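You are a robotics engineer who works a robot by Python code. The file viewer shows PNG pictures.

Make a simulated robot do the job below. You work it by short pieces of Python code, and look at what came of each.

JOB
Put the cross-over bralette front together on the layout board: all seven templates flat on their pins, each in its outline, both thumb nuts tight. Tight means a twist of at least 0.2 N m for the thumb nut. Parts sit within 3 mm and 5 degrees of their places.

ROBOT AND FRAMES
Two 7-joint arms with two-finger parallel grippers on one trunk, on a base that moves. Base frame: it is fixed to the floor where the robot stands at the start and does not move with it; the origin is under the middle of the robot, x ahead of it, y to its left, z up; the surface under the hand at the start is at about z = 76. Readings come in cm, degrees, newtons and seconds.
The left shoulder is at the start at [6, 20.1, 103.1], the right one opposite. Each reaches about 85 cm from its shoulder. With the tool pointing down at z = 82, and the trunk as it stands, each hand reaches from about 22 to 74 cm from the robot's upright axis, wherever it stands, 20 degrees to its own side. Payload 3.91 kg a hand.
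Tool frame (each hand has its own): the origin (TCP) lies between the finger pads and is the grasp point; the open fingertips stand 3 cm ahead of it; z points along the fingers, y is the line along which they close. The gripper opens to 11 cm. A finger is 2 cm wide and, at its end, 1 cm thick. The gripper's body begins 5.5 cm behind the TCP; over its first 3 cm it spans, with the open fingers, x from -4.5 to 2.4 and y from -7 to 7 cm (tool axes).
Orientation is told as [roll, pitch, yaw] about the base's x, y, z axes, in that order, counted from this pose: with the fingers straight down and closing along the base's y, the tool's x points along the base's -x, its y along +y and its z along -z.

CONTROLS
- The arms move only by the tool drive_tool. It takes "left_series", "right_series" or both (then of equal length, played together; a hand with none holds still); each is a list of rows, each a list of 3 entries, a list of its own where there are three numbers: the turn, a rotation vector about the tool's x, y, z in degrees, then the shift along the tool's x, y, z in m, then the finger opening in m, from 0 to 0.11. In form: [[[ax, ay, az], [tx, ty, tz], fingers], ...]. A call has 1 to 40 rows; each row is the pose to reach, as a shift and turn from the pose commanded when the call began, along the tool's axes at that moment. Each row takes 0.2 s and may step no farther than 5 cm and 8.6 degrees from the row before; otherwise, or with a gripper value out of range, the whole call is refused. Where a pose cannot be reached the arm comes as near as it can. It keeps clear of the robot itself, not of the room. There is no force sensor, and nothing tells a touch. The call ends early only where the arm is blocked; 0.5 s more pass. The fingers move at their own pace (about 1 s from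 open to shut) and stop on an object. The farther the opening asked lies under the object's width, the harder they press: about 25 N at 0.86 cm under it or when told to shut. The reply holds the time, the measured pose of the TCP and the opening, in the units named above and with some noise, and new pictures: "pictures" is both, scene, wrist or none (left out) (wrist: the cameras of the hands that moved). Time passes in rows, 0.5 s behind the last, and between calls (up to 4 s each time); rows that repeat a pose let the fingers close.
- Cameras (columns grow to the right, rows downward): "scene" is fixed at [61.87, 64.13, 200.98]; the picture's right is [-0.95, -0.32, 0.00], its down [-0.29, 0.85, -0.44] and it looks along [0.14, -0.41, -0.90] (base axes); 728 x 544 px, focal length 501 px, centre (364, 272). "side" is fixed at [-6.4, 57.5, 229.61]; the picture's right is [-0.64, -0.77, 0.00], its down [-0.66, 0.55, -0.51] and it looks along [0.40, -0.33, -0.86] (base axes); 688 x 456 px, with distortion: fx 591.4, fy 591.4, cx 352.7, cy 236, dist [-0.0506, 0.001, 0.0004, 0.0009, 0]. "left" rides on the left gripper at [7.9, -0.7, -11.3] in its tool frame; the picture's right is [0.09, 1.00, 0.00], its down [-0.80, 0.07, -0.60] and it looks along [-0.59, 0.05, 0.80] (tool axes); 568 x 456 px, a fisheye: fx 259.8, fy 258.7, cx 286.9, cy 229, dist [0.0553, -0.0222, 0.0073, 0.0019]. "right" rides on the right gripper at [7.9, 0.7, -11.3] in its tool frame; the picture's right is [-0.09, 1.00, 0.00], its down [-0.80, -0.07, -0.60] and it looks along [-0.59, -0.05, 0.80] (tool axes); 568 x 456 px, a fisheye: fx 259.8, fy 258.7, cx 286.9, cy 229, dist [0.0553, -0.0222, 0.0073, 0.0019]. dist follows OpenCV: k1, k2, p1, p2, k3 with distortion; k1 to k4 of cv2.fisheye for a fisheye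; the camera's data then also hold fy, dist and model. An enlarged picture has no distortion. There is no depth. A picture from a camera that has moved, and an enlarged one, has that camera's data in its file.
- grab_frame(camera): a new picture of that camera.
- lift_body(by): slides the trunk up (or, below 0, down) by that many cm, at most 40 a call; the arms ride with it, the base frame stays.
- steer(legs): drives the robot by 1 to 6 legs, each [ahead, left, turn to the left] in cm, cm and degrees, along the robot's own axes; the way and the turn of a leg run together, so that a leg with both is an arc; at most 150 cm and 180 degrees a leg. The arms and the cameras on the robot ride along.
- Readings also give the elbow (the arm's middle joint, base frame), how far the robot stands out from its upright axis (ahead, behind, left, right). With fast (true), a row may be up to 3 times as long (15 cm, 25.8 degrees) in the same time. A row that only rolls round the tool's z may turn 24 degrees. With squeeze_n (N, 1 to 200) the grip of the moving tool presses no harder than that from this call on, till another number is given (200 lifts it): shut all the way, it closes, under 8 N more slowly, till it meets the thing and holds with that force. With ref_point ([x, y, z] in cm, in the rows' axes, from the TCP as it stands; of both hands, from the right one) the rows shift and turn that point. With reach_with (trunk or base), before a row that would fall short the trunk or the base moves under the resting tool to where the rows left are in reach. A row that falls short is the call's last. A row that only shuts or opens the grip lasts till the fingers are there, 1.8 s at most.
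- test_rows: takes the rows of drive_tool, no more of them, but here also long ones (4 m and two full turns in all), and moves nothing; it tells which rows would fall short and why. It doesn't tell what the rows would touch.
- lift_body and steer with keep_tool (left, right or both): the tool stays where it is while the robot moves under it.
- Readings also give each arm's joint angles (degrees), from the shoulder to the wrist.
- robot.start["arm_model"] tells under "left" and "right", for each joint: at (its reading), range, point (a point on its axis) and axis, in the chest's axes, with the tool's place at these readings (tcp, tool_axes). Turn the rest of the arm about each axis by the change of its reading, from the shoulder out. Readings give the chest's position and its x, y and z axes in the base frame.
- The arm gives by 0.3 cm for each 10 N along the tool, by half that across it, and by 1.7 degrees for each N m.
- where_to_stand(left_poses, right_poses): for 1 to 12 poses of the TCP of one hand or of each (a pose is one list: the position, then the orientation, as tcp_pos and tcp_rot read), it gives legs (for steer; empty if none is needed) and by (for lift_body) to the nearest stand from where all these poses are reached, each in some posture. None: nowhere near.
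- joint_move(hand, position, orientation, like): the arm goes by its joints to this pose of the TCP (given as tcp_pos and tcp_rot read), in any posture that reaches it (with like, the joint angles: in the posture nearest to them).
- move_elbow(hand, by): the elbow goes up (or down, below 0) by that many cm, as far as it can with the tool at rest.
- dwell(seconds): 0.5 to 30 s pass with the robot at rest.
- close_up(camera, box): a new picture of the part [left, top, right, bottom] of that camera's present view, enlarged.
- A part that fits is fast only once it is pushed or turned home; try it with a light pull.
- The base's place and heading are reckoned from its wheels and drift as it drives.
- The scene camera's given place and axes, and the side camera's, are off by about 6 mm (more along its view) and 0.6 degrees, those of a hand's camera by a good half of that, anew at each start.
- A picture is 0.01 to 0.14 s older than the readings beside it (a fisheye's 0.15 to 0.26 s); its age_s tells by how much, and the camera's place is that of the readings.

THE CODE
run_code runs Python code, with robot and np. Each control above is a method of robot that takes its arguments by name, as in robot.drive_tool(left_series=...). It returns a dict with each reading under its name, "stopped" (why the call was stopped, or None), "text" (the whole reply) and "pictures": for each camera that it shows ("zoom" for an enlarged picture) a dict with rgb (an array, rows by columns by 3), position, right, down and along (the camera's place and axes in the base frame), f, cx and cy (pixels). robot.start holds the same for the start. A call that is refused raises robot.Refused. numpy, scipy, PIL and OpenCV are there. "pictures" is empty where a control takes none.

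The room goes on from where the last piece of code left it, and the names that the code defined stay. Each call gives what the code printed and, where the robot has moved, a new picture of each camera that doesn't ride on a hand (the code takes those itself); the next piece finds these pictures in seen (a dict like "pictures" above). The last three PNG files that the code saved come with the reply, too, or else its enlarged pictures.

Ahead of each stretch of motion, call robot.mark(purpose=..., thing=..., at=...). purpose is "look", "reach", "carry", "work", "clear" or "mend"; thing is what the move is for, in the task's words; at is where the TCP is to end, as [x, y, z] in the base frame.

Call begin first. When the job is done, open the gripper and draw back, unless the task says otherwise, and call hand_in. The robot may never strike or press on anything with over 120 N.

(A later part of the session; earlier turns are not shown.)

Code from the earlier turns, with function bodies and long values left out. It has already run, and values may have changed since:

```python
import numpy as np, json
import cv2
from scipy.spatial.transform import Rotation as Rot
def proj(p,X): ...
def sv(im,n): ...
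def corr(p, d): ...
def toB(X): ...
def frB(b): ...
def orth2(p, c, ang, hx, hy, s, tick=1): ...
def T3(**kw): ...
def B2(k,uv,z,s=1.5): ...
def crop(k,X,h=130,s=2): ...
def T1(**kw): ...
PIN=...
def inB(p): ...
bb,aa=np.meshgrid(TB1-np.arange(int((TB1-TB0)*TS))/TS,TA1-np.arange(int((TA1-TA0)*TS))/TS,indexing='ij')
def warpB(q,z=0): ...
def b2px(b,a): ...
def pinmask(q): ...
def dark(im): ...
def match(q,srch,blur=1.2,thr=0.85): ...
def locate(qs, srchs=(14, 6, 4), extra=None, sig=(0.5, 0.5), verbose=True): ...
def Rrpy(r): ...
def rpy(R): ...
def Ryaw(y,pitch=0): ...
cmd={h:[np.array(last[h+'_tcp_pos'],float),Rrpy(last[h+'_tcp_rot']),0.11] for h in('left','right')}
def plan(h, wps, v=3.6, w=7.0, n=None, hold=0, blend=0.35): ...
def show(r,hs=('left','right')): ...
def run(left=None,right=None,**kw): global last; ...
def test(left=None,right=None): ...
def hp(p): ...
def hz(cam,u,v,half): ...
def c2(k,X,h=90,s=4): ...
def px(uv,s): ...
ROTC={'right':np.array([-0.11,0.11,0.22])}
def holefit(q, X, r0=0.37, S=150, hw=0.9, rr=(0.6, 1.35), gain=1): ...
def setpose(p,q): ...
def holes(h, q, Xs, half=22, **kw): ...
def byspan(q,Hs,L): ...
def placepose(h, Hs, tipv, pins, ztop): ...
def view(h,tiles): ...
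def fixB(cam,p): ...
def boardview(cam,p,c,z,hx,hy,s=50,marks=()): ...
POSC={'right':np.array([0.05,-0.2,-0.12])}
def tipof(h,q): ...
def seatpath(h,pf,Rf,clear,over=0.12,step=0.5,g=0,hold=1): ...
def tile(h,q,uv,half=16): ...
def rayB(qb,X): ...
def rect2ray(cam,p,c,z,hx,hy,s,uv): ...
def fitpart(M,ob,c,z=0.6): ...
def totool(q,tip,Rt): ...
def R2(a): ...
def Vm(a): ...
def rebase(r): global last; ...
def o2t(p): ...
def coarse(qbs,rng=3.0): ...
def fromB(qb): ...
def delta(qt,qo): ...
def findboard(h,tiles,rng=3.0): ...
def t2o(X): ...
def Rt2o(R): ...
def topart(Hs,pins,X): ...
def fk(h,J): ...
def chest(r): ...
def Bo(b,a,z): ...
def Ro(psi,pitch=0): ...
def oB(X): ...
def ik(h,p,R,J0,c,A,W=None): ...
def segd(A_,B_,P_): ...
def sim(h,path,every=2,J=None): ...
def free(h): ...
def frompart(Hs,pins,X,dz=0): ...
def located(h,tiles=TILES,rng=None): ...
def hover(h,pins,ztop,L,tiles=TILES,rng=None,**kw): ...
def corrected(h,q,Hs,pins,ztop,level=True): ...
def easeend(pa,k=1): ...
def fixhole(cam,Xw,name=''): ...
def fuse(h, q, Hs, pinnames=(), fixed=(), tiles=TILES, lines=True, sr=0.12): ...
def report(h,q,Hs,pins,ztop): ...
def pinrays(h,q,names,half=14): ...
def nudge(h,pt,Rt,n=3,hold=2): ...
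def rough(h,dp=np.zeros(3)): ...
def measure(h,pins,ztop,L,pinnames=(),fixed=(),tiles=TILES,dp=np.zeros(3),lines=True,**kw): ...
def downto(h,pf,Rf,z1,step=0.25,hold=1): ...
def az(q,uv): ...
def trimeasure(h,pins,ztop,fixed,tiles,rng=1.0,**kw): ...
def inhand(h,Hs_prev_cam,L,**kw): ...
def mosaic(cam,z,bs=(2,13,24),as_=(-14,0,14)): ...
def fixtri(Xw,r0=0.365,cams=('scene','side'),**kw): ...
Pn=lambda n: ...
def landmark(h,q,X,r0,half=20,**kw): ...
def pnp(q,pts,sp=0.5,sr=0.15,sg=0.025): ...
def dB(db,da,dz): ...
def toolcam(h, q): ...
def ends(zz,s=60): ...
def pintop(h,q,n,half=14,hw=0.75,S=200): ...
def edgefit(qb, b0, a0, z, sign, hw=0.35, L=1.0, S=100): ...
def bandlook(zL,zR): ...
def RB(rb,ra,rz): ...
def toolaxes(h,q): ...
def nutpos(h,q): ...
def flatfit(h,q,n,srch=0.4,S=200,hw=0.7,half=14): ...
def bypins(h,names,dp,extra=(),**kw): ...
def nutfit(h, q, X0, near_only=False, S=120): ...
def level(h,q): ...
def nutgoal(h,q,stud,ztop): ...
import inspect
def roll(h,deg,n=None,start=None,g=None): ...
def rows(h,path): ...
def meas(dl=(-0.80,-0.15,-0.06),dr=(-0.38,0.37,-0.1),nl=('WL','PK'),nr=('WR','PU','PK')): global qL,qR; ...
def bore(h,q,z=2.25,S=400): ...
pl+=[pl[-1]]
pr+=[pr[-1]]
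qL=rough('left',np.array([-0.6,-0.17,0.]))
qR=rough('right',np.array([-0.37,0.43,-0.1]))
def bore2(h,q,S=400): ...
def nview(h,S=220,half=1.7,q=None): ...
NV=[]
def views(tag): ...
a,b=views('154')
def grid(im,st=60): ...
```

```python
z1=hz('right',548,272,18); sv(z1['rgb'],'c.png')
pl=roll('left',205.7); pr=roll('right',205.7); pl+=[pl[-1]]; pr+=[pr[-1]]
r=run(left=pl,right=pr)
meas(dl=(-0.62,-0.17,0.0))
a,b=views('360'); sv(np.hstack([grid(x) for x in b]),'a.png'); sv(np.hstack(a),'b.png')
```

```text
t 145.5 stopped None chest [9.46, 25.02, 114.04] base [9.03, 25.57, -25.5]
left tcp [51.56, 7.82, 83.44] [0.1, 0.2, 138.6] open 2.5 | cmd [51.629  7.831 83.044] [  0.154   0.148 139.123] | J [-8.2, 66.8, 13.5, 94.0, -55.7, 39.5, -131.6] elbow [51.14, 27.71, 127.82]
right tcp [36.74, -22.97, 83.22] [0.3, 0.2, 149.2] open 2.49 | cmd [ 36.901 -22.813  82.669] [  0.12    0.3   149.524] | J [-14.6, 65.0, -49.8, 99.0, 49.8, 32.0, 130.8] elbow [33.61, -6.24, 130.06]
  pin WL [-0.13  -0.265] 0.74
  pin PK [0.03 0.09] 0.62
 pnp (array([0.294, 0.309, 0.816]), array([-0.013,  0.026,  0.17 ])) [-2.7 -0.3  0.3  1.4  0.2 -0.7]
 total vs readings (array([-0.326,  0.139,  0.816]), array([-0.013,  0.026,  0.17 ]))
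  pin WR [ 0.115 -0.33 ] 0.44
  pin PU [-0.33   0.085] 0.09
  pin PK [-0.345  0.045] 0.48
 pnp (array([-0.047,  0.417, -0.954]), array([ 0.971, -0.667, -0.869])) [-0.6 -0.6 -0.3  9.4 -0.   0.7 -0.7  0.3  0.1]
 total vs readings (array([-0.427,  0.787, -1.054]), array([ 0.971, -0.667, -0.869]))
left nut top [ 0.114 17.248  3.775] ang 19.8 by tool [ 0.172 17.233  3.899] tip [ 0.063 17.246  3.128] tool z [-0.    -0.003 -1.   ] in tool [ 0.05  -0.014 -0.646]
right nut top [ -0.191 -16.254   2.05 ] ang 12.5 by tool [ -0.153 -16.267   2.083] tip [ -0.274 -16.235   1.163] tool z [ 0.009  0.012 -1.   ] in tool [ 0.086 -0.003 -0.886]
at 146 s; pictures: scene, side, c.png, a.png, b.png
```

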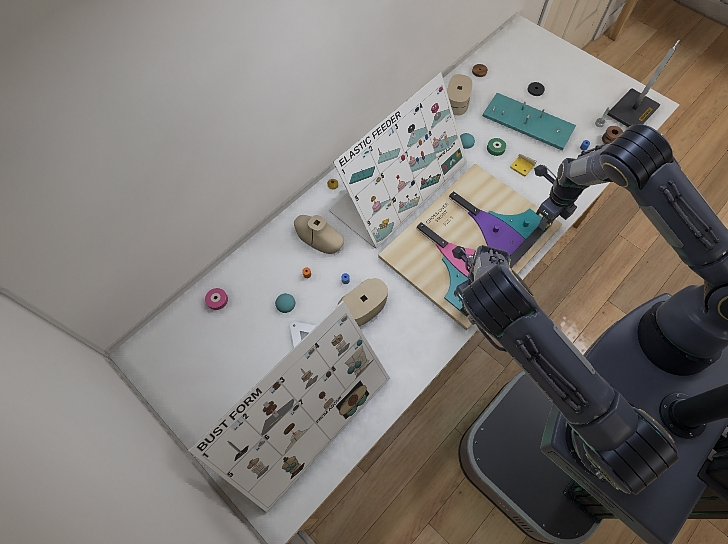

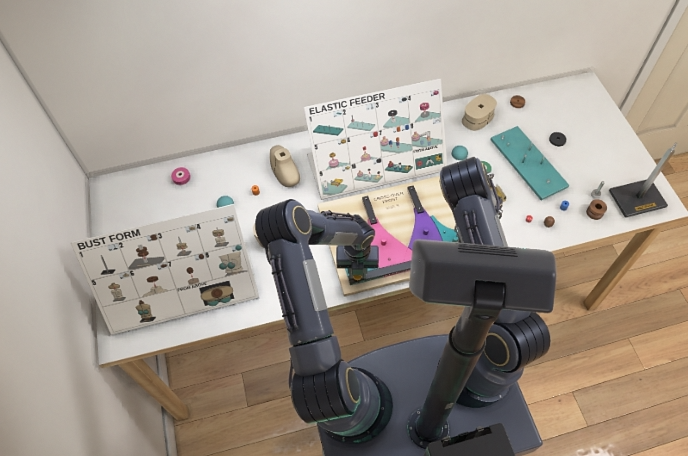

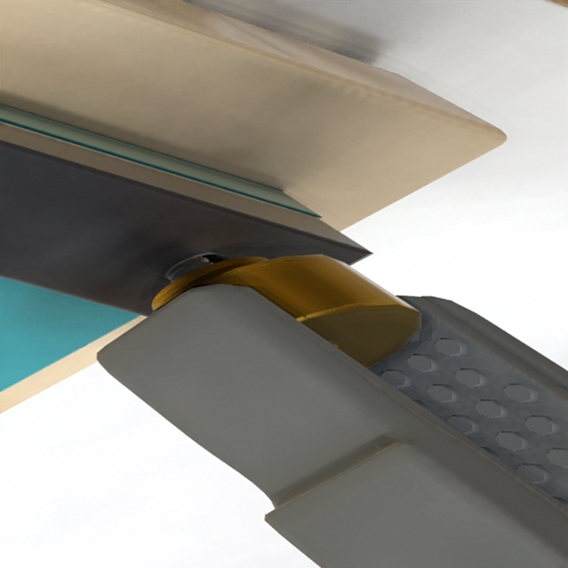

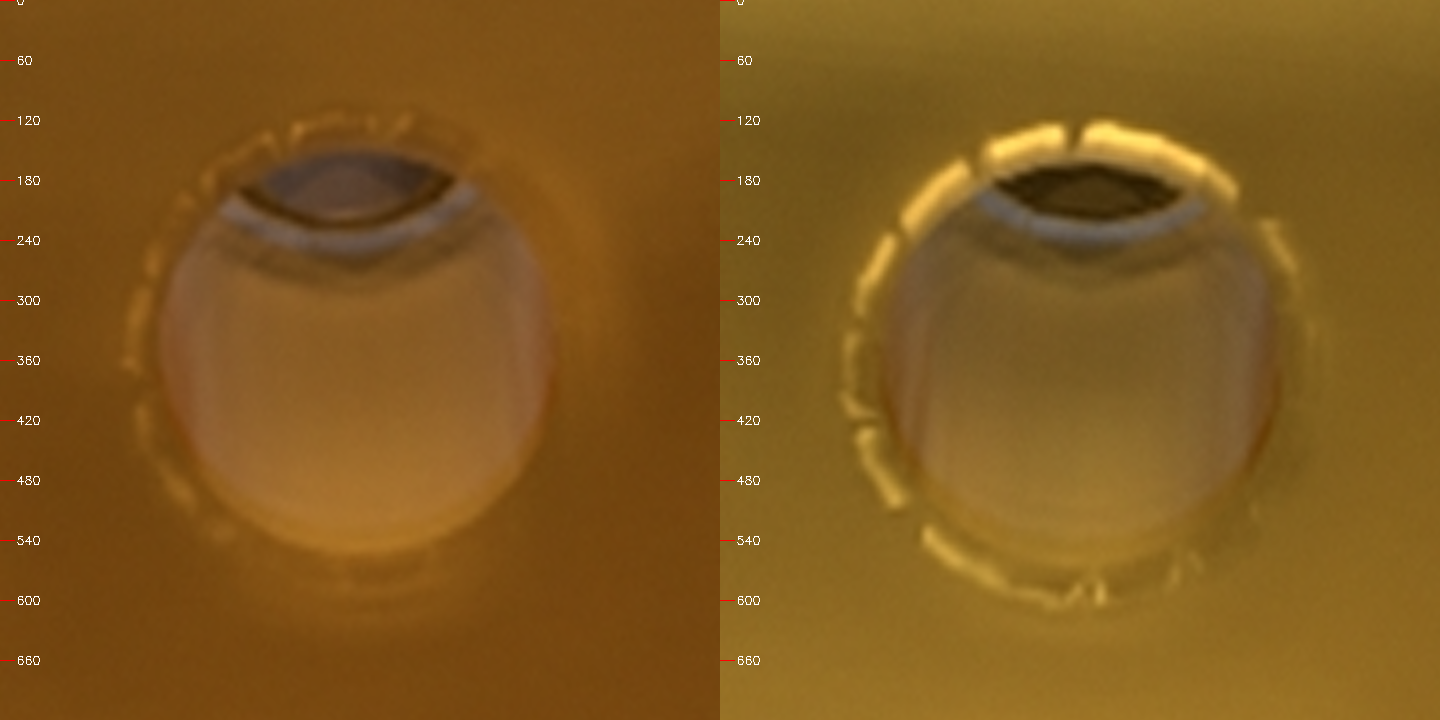

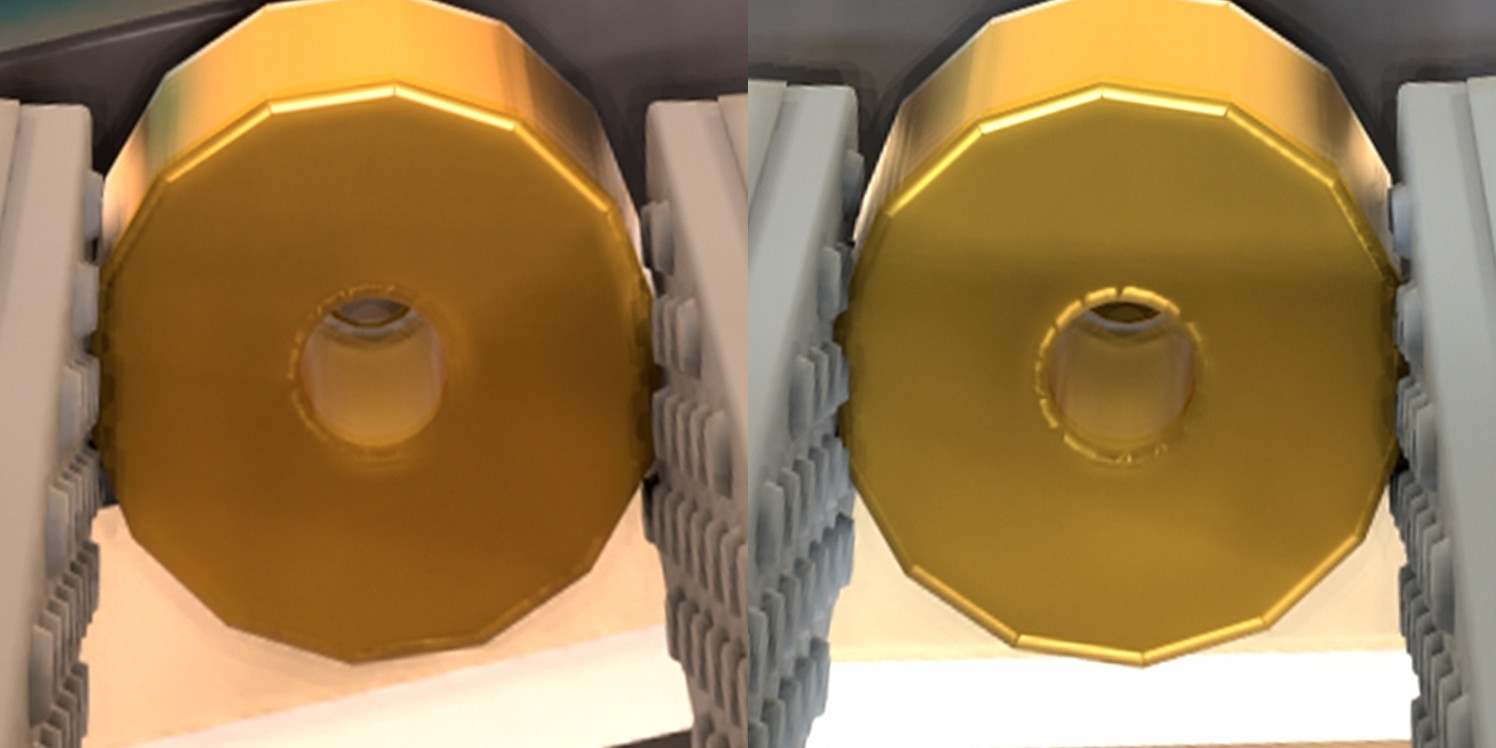

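```python
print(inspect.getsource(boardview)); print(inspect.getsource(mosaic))
qL=rough('left',np.array([-0.6,-0.17,0.])); qR=rough('right',np.array([-0.37,0.43,-0.1]))
V=[]
for h,q,ns in(('left',qL,['WL','PK']),('right',qR,['WR','PU'])):
    for n in ns:
        o,v=flatfit(h,q,n,srch=1.2,S=110,hw=1.6,half=30); V.append(v)
sv(np.hstack(V),'a.png')
m=mosaic('scene',0.5); print(type(m)); sv(m,'b.png') if isinstance(m,np.ndarray) else None
```

```text
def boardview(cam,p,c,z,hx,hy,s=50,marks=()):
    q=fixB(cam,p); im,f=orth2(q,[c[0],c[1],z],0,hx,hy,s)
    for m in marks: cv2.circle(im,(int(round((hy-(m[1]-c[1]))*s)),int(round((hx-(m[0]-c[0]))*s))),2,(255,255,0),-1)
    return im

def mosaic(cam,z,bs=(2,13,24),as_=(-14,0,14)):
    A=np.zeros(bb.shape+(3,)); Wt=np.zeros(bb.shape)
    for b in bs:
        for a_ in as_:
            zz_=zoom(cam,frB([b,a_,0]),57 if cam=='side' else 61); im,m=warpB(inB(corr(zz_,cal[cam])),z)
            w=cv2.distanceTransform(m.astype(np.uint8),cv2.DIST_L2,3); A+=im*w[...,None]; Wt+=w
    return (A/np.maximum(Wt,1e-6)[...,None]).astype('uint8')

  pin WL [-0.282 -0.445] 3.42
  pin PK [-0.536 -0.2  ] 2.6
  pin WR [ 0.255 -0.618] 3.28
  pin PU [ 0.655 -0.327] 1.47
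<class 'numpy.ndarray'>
at 146 s; pictures: a.png, b.png
```

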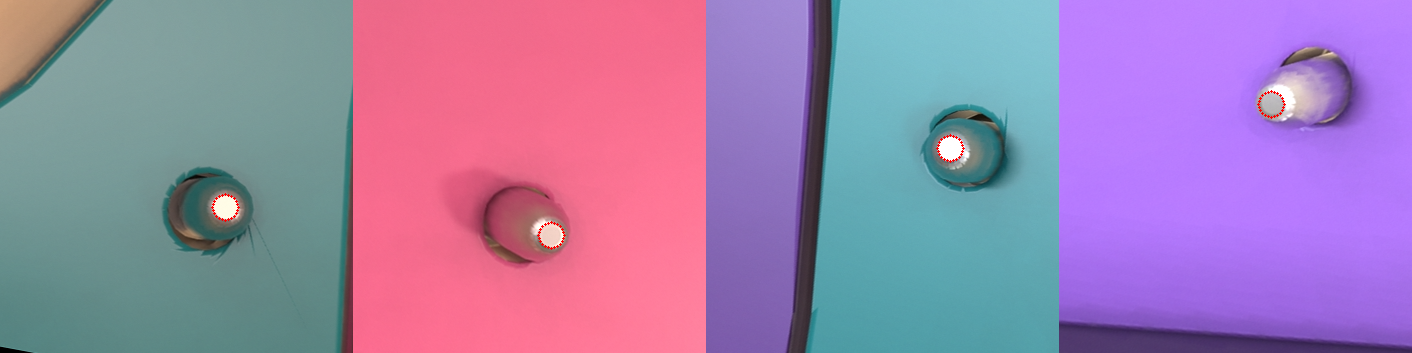

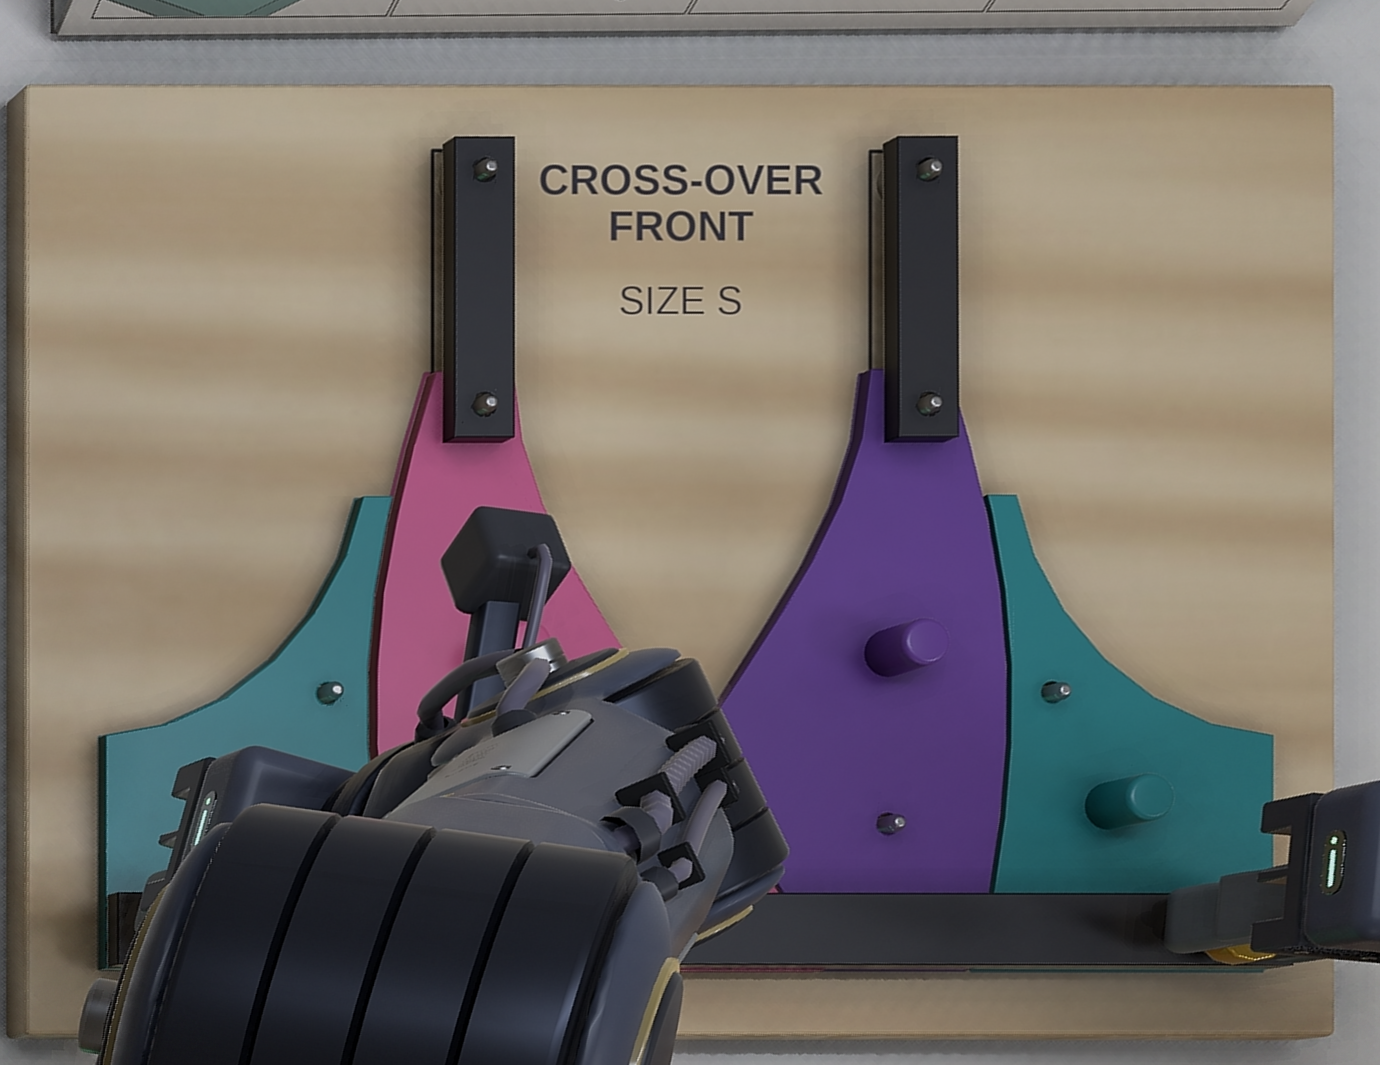

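```python
for n in('TL','TR','CL','CR','WR','PU','WL'):
    print(n,PIN[n])
print(bb.shape, bb[0,0], bb[-1,0])
qz=o2t(corr(z1,np.r_[POSC['right'],ROTC['right']])); qz['position']=qz['position']+np.array([-0.37,0.43,-0.1])
Xs=frB([0,16.941,1.4]); print(toB(qz['position']),proj(qz,Xs),proj(qz,Xs+[0,0,1.0]))
im=cv2.resize(z1['rgb'][200:400,120:450],None,fx=4,fy=4,interpolation=cv2.INTER_CUBIC)
im=np.clip(255*(im/255.)**0.6,0,255).astype('uint8'); sv(im,'a.png')
```

```text
TL (25.036, 7.338, 1.8900000000000001)
TR (25.036, -7.338, 1.8900000000000001)
CL (17.253, 7.338, 1.8900000000000001)
CR (17.253, -7.338, 1.8900000000000001)
WR (7.898, -12.058, 1.1900000000000002)
PU (3.515, -6.588, 1.1900000000000002)
WL (7.898, 12.058, 1.1900000000000002)
(1065, 1380) 31.0 -4.466666666666669
[ -8.109 -18.706  16.27 ] [[217.755 236.867]] [[288.286 284.37 ]]
at 146 s; pictures: a.png
```

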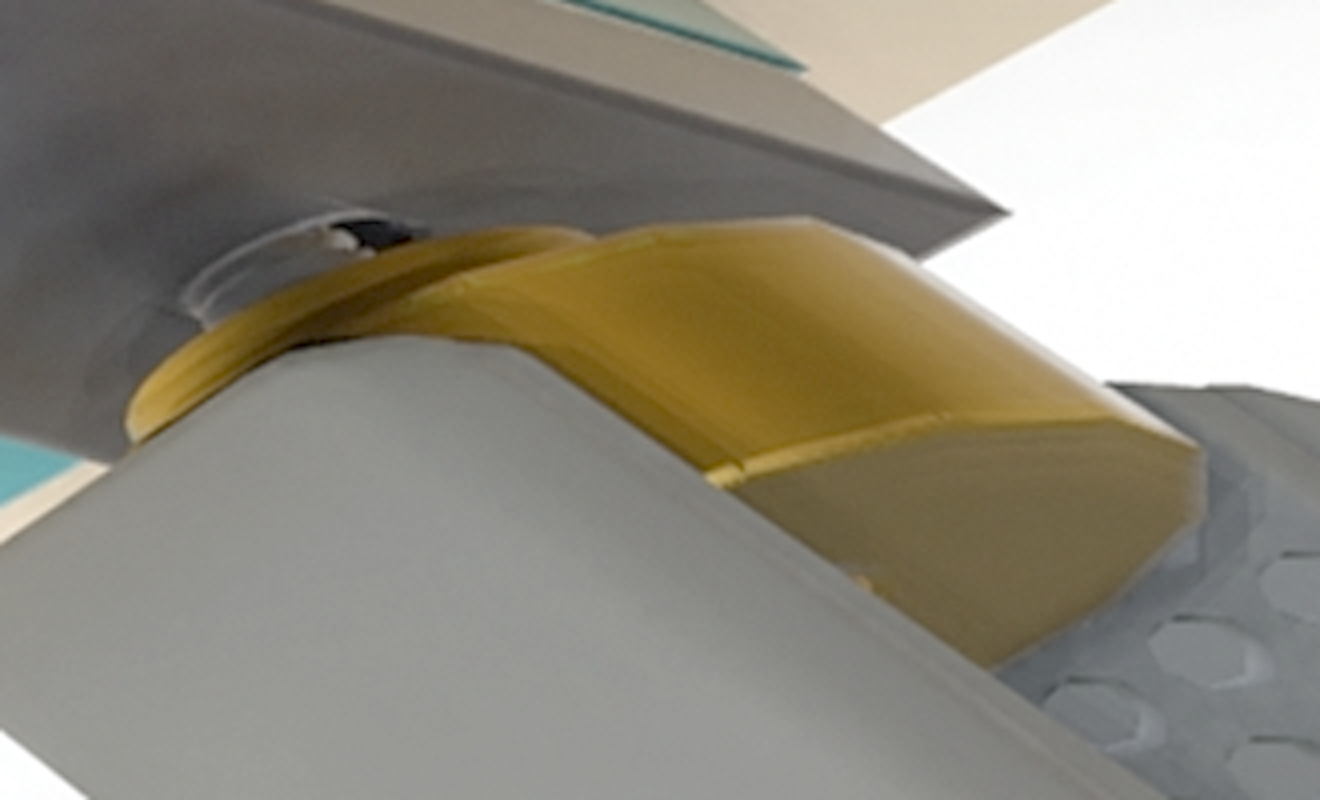

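```python
def sideview(qz,X,S=250,hw=2.2,hh=1.7,gam=0.6):
    d=X-qz['position']; d/=np.linalg.norm(d); rt=np.cross(d,[0,0,1.]); rt/=np.linalg.norm(rt); upv=np.cross(rt,d)
    nx,ny=int(2*hw*S),int(2*hh*S); yy,xx=np.mgrid[:ny,:nx]; P=X+((xx-nx/2)/S)[...,None]*rt+((ny/2-yy)/S)[...,None]*upv
    uv=proj(qz,P.reshape(-1,3)).reshape(ny,nx,2).astype(np.float32); im=cv2.remap(qz['rgb'],uv[...,0],uv[...,1],cv2.INTER_CUBIC)
    print('elevation',np.degrees(np.arcsin(-d[2])))
    return np.clip(255*(im/255.)**gam,0,255).astype('uint8')
sv(grid(sideview(qz,Xs+[0,0,0.6],300),50),'a.png')
```

```text
elevation 21.32353108486971
at 146 s; pictures: a.png
```

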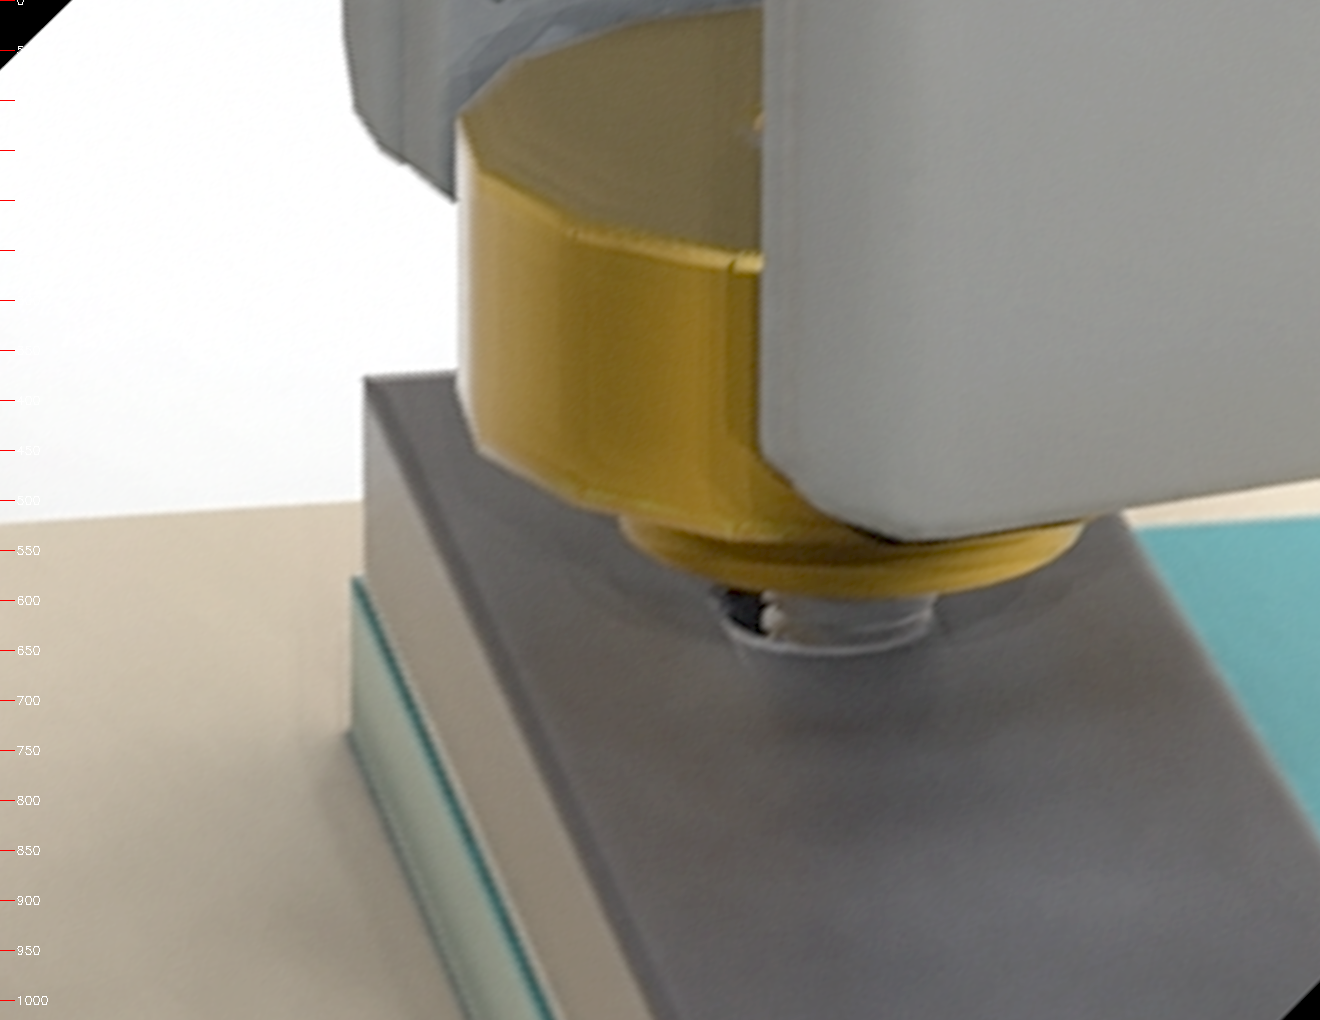

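```python
def back(h,deg,dz=0.,g=0.040):
    p,R,_=cmd[h]; Rz=lambda x:Rot.from_euler('z',x,degrees=True).as_matrix()
    pa=[(p.copy(),R,g)]; p2=p+np.array([0,0,dz]); pa.append((p2,R@Rz(-8),g))
    n=int(np.ceil((deg-8-11)/23.5)); 
    for x in np.linspace(8,deg-11,n+1)[1:]: pa.append((p2,R@Rz(-x),g))
    pa.append((p2,R@Rz(-deg),g)); pa.append((p2,R@Rz(-deg),0.))
    return pa
def fwd(h,deg,start=None,hold=2):
    p,R,g=cmd[h] if start is None else start; Rz=lambda x:Rot.from_euler('z',x,degrees=True).as_matrix()
    n=int(np.ceil((deg-22)/23.0)); xs=list(np.linspace(11,deg-11,n+1))+[deg]*(1+hold)
    return [(p,R@Rz(x),g) for x in xs]
def rows(h,path):
    p0,R0_,_=cmd[h]; out=[]; prev=np.zeros(3)
    for p,R,g in path:
        rv=np.degrees(Rot.from_matrix(R0_.T@R).as_rotvec()); m=np.linalg.norm(rv)
        if m>1e-4: ax=rv/m
        else: ax=prev/np.linalg.norm(prev) if np.linalg.norm(prev)>1e-4 else np.array([0,0,1.]); m=0
        rv=min((ax*(m+360*k) for k in(-2,-1,0,1)),key=lambda v:np.linalg.norm(v-prev))
        rv=np.where(np.abs(rv)<1e-6,0,rv); t=R0_.T@(p-p0)/100; t=np.where(np.abs(t)<1e-9,0,t)
        out.append([rv.tolist(),t.tolist(),float(np.clip(g,0,.11))]); prev=rv
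    return out
pl=back('left',360,-0.15); pr=back('right',360,0.0)
pl+=fwd('left',360,pl[-1]); pr+=fwd('right',360,pr[-1])
print(len(pl),[(round(x[0][2],1),x[2]) for x in rows('left',pl)])
test(left=pl,right=pr)
```

```text
38 [(0.0, 0.04), (-8.0, 0.04), (-30.7, 0.04), (-53.5, 0.04), (-76.2, 0.04), (-98.9, 0.04), (-121.7, 0.04), (-144.4, 0.04), (-167.1, 0.04), (-189.9, 0.04), (-212.6, 0.04), (-235.3, 0.04), (-258.1, 0.04), (-280.8, 0.04), (-303.5, 0.04), (-326.3, 0.04), (-349.0, 0.04), (-360.0, 0.04), (-360.0, 0.0), (-349.0, 0.0), (-326.5, 0.0), (-303.9, 0.0), (-281.4, 0.0), (-258.9, 0.0), (-236.3, 0.0), (-213.8, 0.0), (-191.3, 0.0), (-168.7, 0.0), (-146.2, 0.0), (-123.7, 0.0), (-101.1, 0.0), (-78.6, 0.0), (-56.1, 0.0), (-33.5, 0.0), (-11.0, 0.0), (0.0, 0.0), (0.0, 0.0), (0.0, 0.0)]
38 every row is in reach
at 146 s; pictures: scene, side
```

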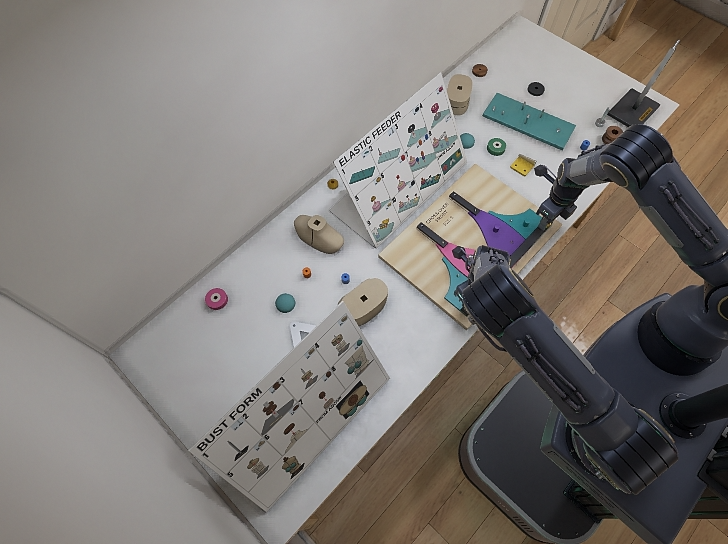

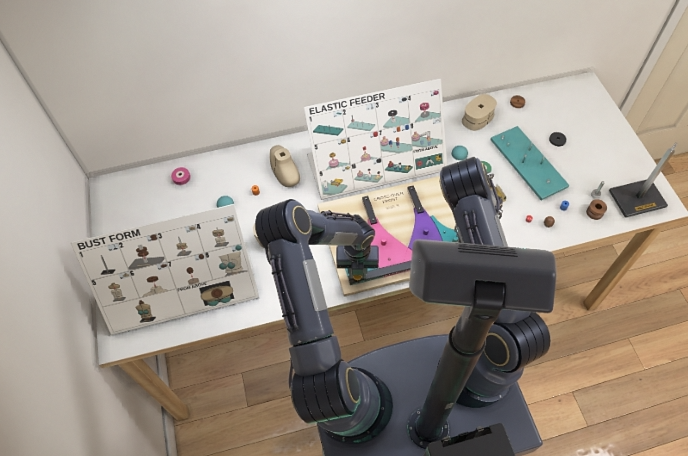

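```python
pl=back('left',360,-0.15)[:-1]; pr=back('right',360,0.0)[:-1]; pl+=[pl[-1]]; pr+=[pr[-1]]
robot.mark(purpose='work',thing='thumb nut',at=pl[-1][0].round(1).tolist())
r=run(left=pl,right=pr)
a=[nview(h,140,2.7) if False else None for h in('left','right')]
def nview(h,S=220,half=1.7,q=None):
    q=rough(h,np.zeros(3)) if q is None else q
    Xn=nutpos(h,q); t=tile(h,q,proj(q,Xn)[0],50 if half>2 else 34 if half>1 else 14); A=toolaxes(h,q)
    n=int(2*half*S); yy,xx=np.mgrid[:n,:n]; P=Xn+((n/2-yy)/S)[...,None]*A[:,0]+((xx-n/2)/S)[...,None]*A[:,1]
    uv=proj(t,P.reshape(-1,3)).reshape(n,n,2).astype(np.float32); return cv2.remap(t['rgb'],uv[...,0],uv[...,1],cv2.INTER_CUBIC)
sv(np.hstack([nview(h,130,2.7) for h in('left','right')]),'a.png')
a,b=views('open'); sv(np.hstack([grid(x) for x in b]),'b.png')
for h in('left','right'):
    q=rough(h,np.zeros(3)); X,ang,vis=nutfit(h,q,nutpos(h,q)); print(h,'in tool',toolaxes(h,q).T@(X-tipof(h,q)))
```

```text
t 150.4 stopped None chest [9.35, 24.92, 114.23] base [9.04, 25.57, -25.5]
left tcp [51.61, 7.85, 83.29] [0.2, -0.2, 139.2] open 3.99 | cmd [51.629  7.831 82.894] [  0.154   0.148 139.123] | J [-54.8, 84.9, -53.3, 93.6, 62.7, 43.7, 144.6] elbow [30.12, 10.32, 126.28]
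right tcp [36.82, -22.97, 83.0] [-0.2, 0.1, 149.2] open 3.99 | cmd [ 36.901 -22.813  82.669] [  0.12    0.3   149.524] | J [35.2, 53.7, 21.0, 98.8, -63.8, 39.6, -144.1] elbow [16.39, -24.32, 127.79]
left in tool [-0.011  0.065 -0.741]
right in tool [ 0.125 -0.079 -1.015]
at 150 s; pictures: scene, side, a.png, b.png
```

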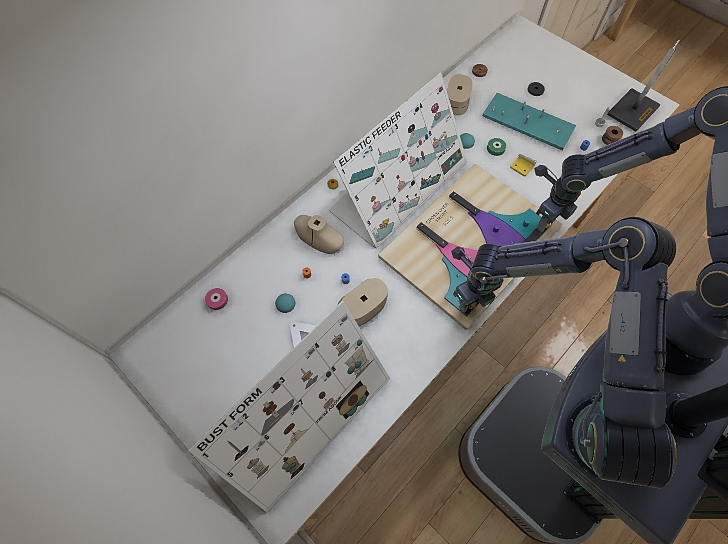

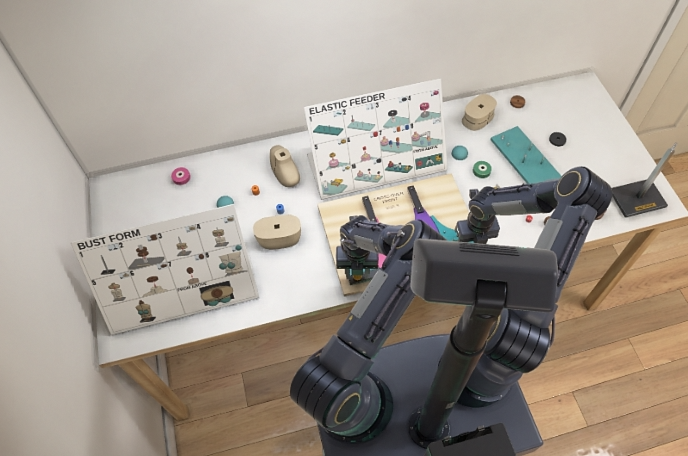

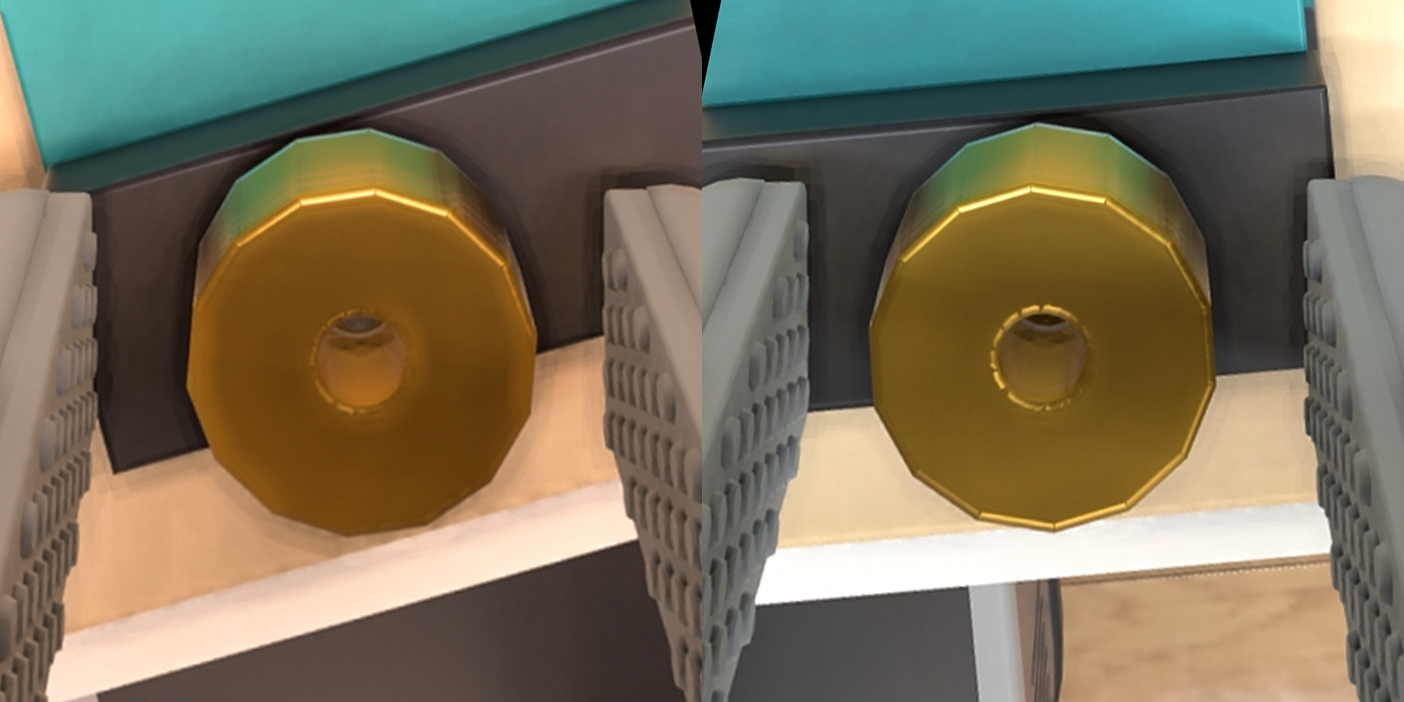

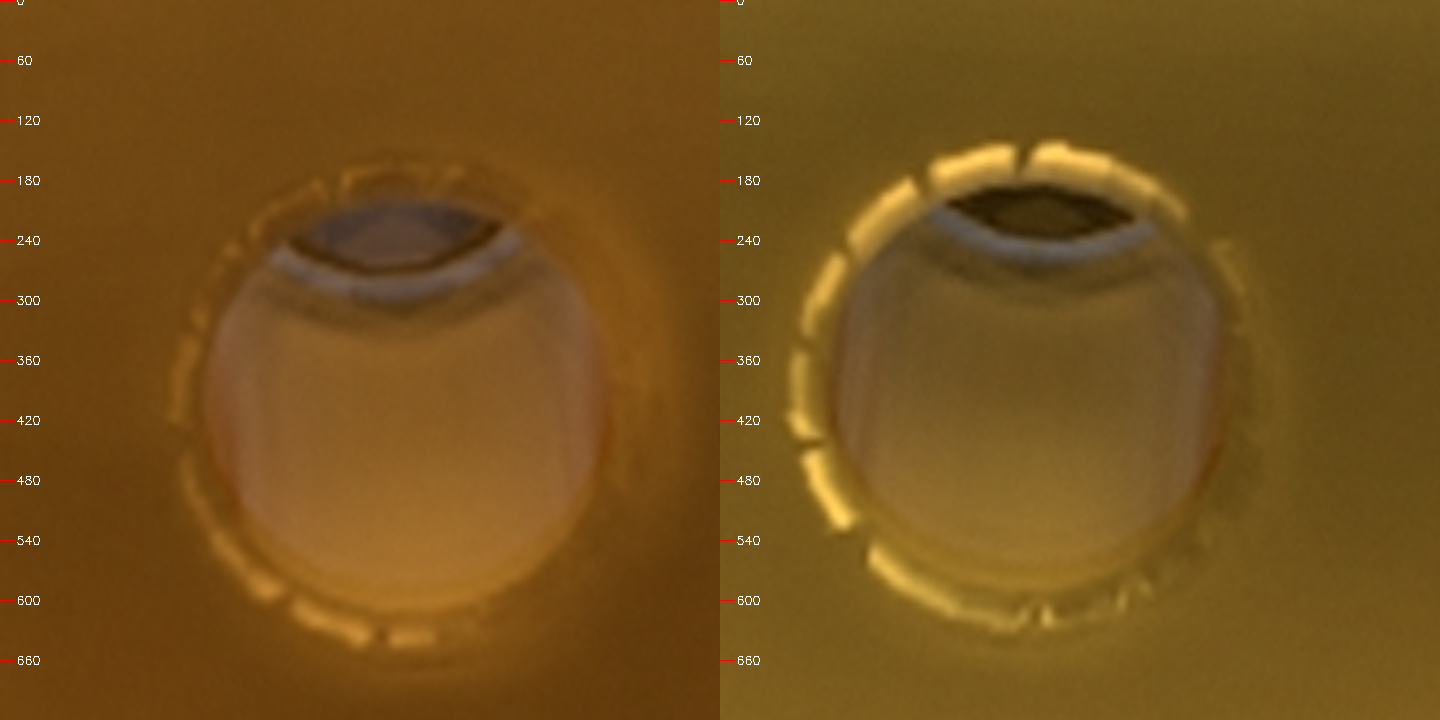

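```python
def grip(h): p,R,_=cmd[h]; return [(p.copy(),R,0.)]
pl=grip('left'); pr=grip('right'); pl+=fwd('left',360,pl[-1],hold=1); pr+=fwd('right',360,pr[-1],hold=1)
r=run(left=pl,right=pr)
a,b=views('720'); sv(np.hstack([grid(x) for x in b]),'a.png'); sv(np.hstack(a),'b.png')
```

```text
t 155.0 stopped None chest [9.45, 25.01, 114.04] base [9.04, 25.58, -25.5]
left tcp [51.46, 7.75, 83.0] [0.1, 0.0, 138.3] open 2.5 | cmd [51.629  7.831 82.894] [  0.154   0.148 139.123] | J [-8.6, 67.1, 12.7, 94.1, -55.4, 38.8, -132.0] elbow [51.15, 27.97, 127.56]
right tcp [36.73, -22.88, 82.85] [-0.1, 0.5, 149.3] open 2.48 | cmd [ 36.901 -22.813  82.669] [  0.12    0.3   149.524] | J [-13.7, 64.4, -48.6, 99.3, 49.3, 31.0, 130.6] elbow [33.43, -6.56, 130.13]
at 155 s; pictures: scene, side, a.png, b.png
```

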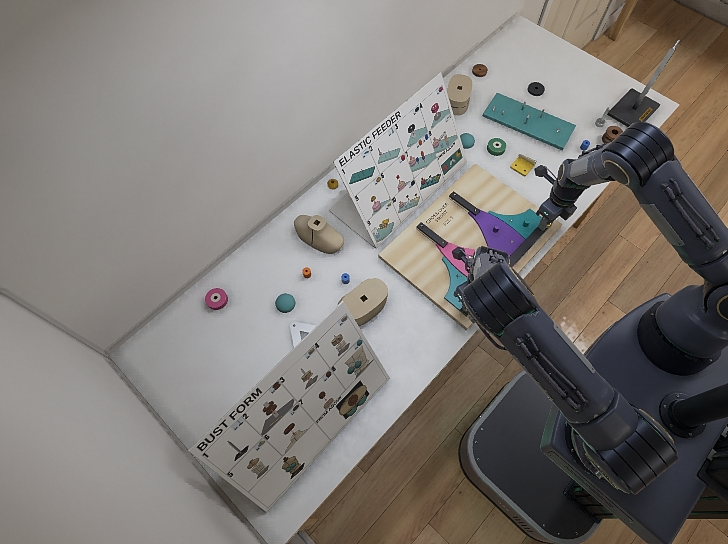

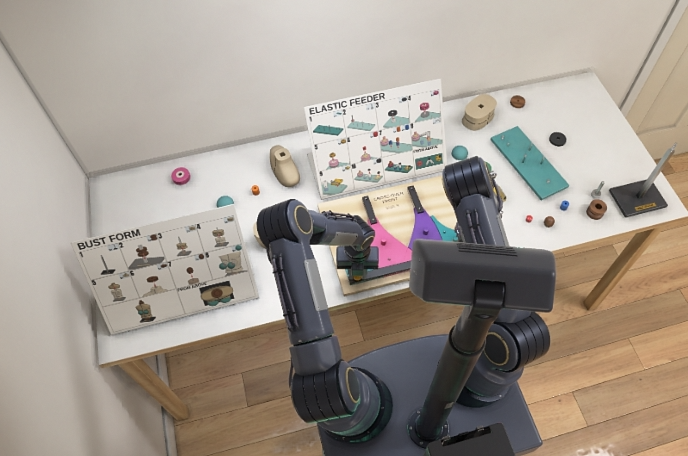

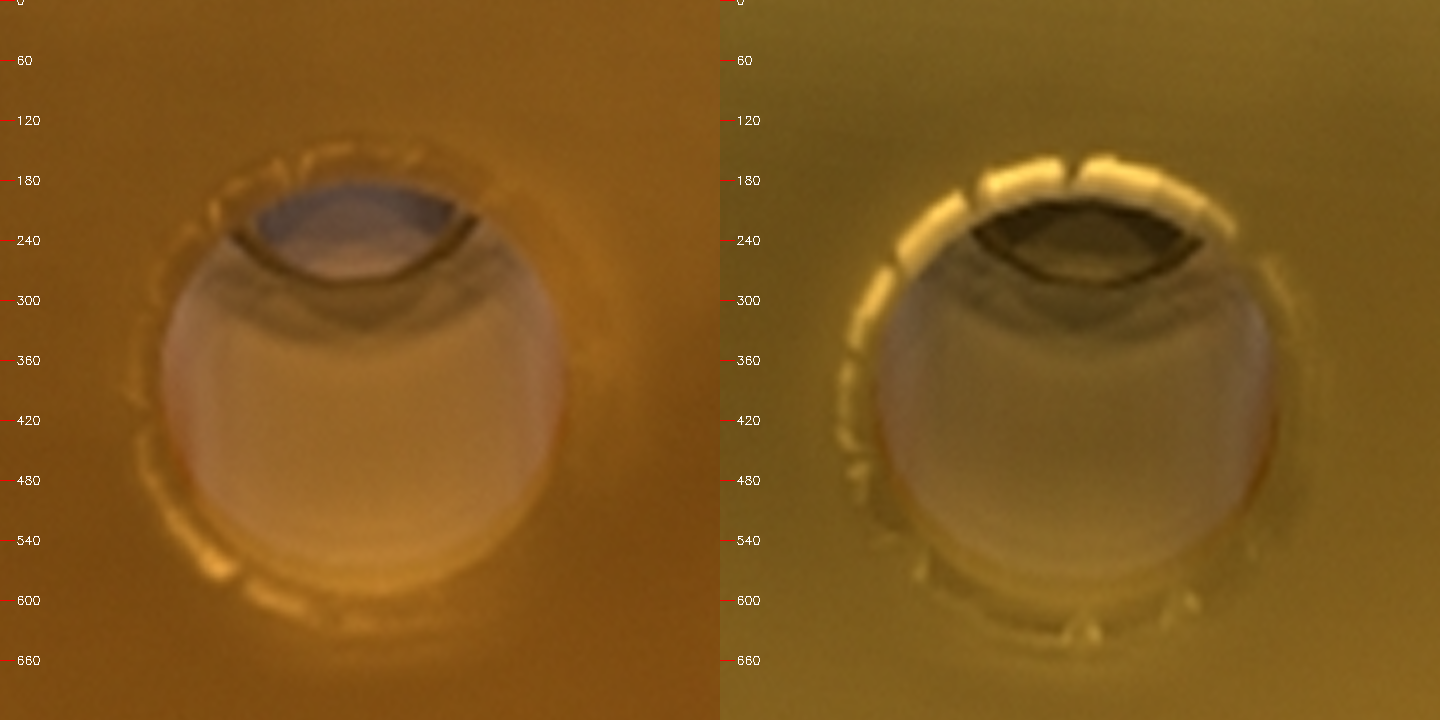

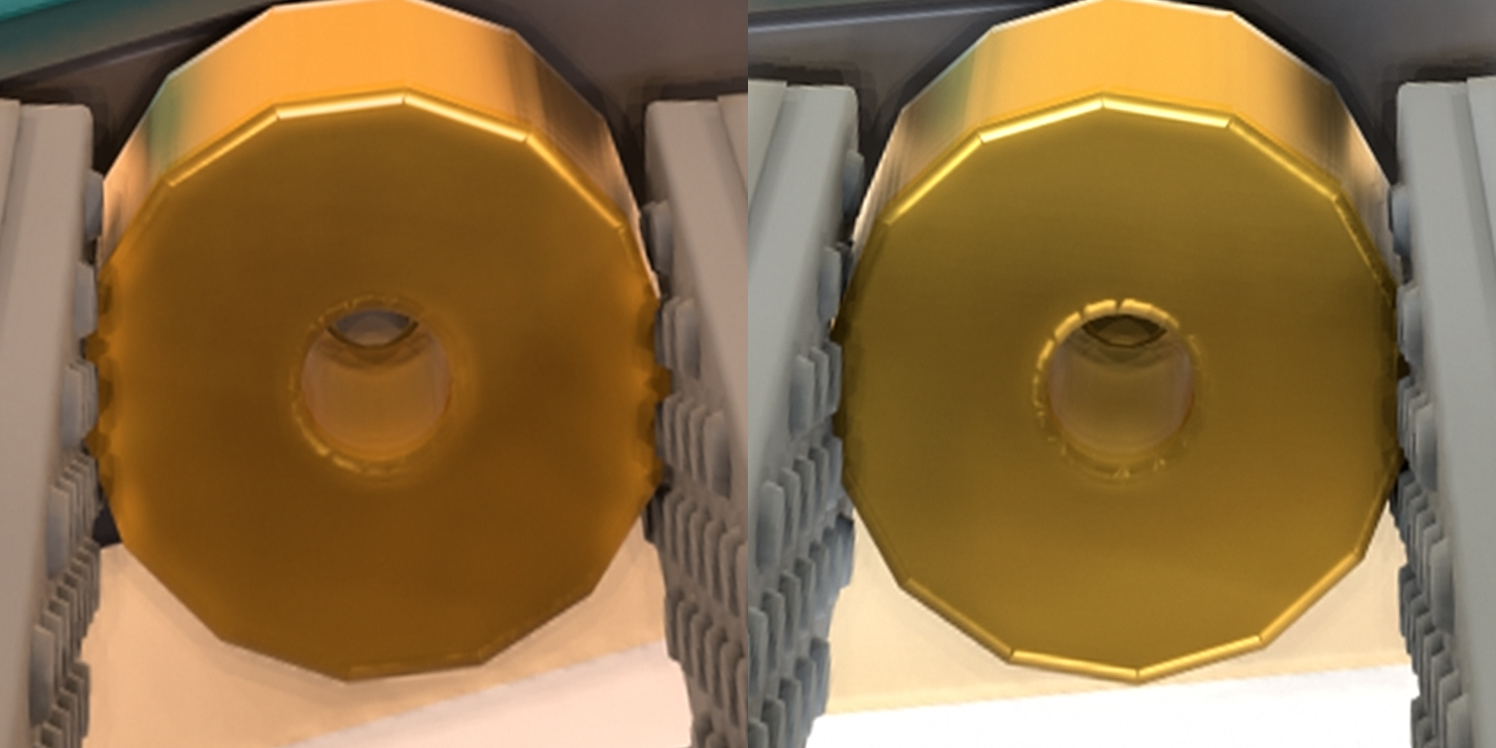

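```python
pl=back('left',360,-0.15); pr=back('right',360,-0.05)
pl+=fwd('left',360,pl[-1],hold=1); pr+=fwd('right',360,pr[-1],hold=1)
robot.mark(purpose='work',thing='thumb nut',at=pl[-1][0].round(1).tolist())
r=run(left=pl,right=pr)
a,b=views('1080'); sv(np.hstack([grid(x) for x in b]),'a.png'); sv(np.hstack(a),'b.png')
```

```text
t 164.5 stopped None chest [9.49, 24.99, 114.06] base [9.04, 25.57, -25.5]
left tcp [51.52, 7.79, 82.95] [0.0, -0.2, 138.4] open 2.48 | cmd [51.629  7.831 82.744] [  0.154   0.148 139.123] | J [-8.4, 67.4, 13.1, 93.7, -55.7, 39.2, -131.9] elbow [51.26, 27.79, 127.44]
right tcp [36.76, -22.89, 82.84] [0.0, 0.3, 148.8] open 2.48 | cmd [ 36.901 -22.813  82.619] [  0.12    0.3   149.524] | J [-13.7, 64.3, -48.5, 99.4, 49.1, 30.8, 131.2] elbow [33.44, -6.87, 130.11]
at 164 s; pictures: scene, side, a.png, b.png
```

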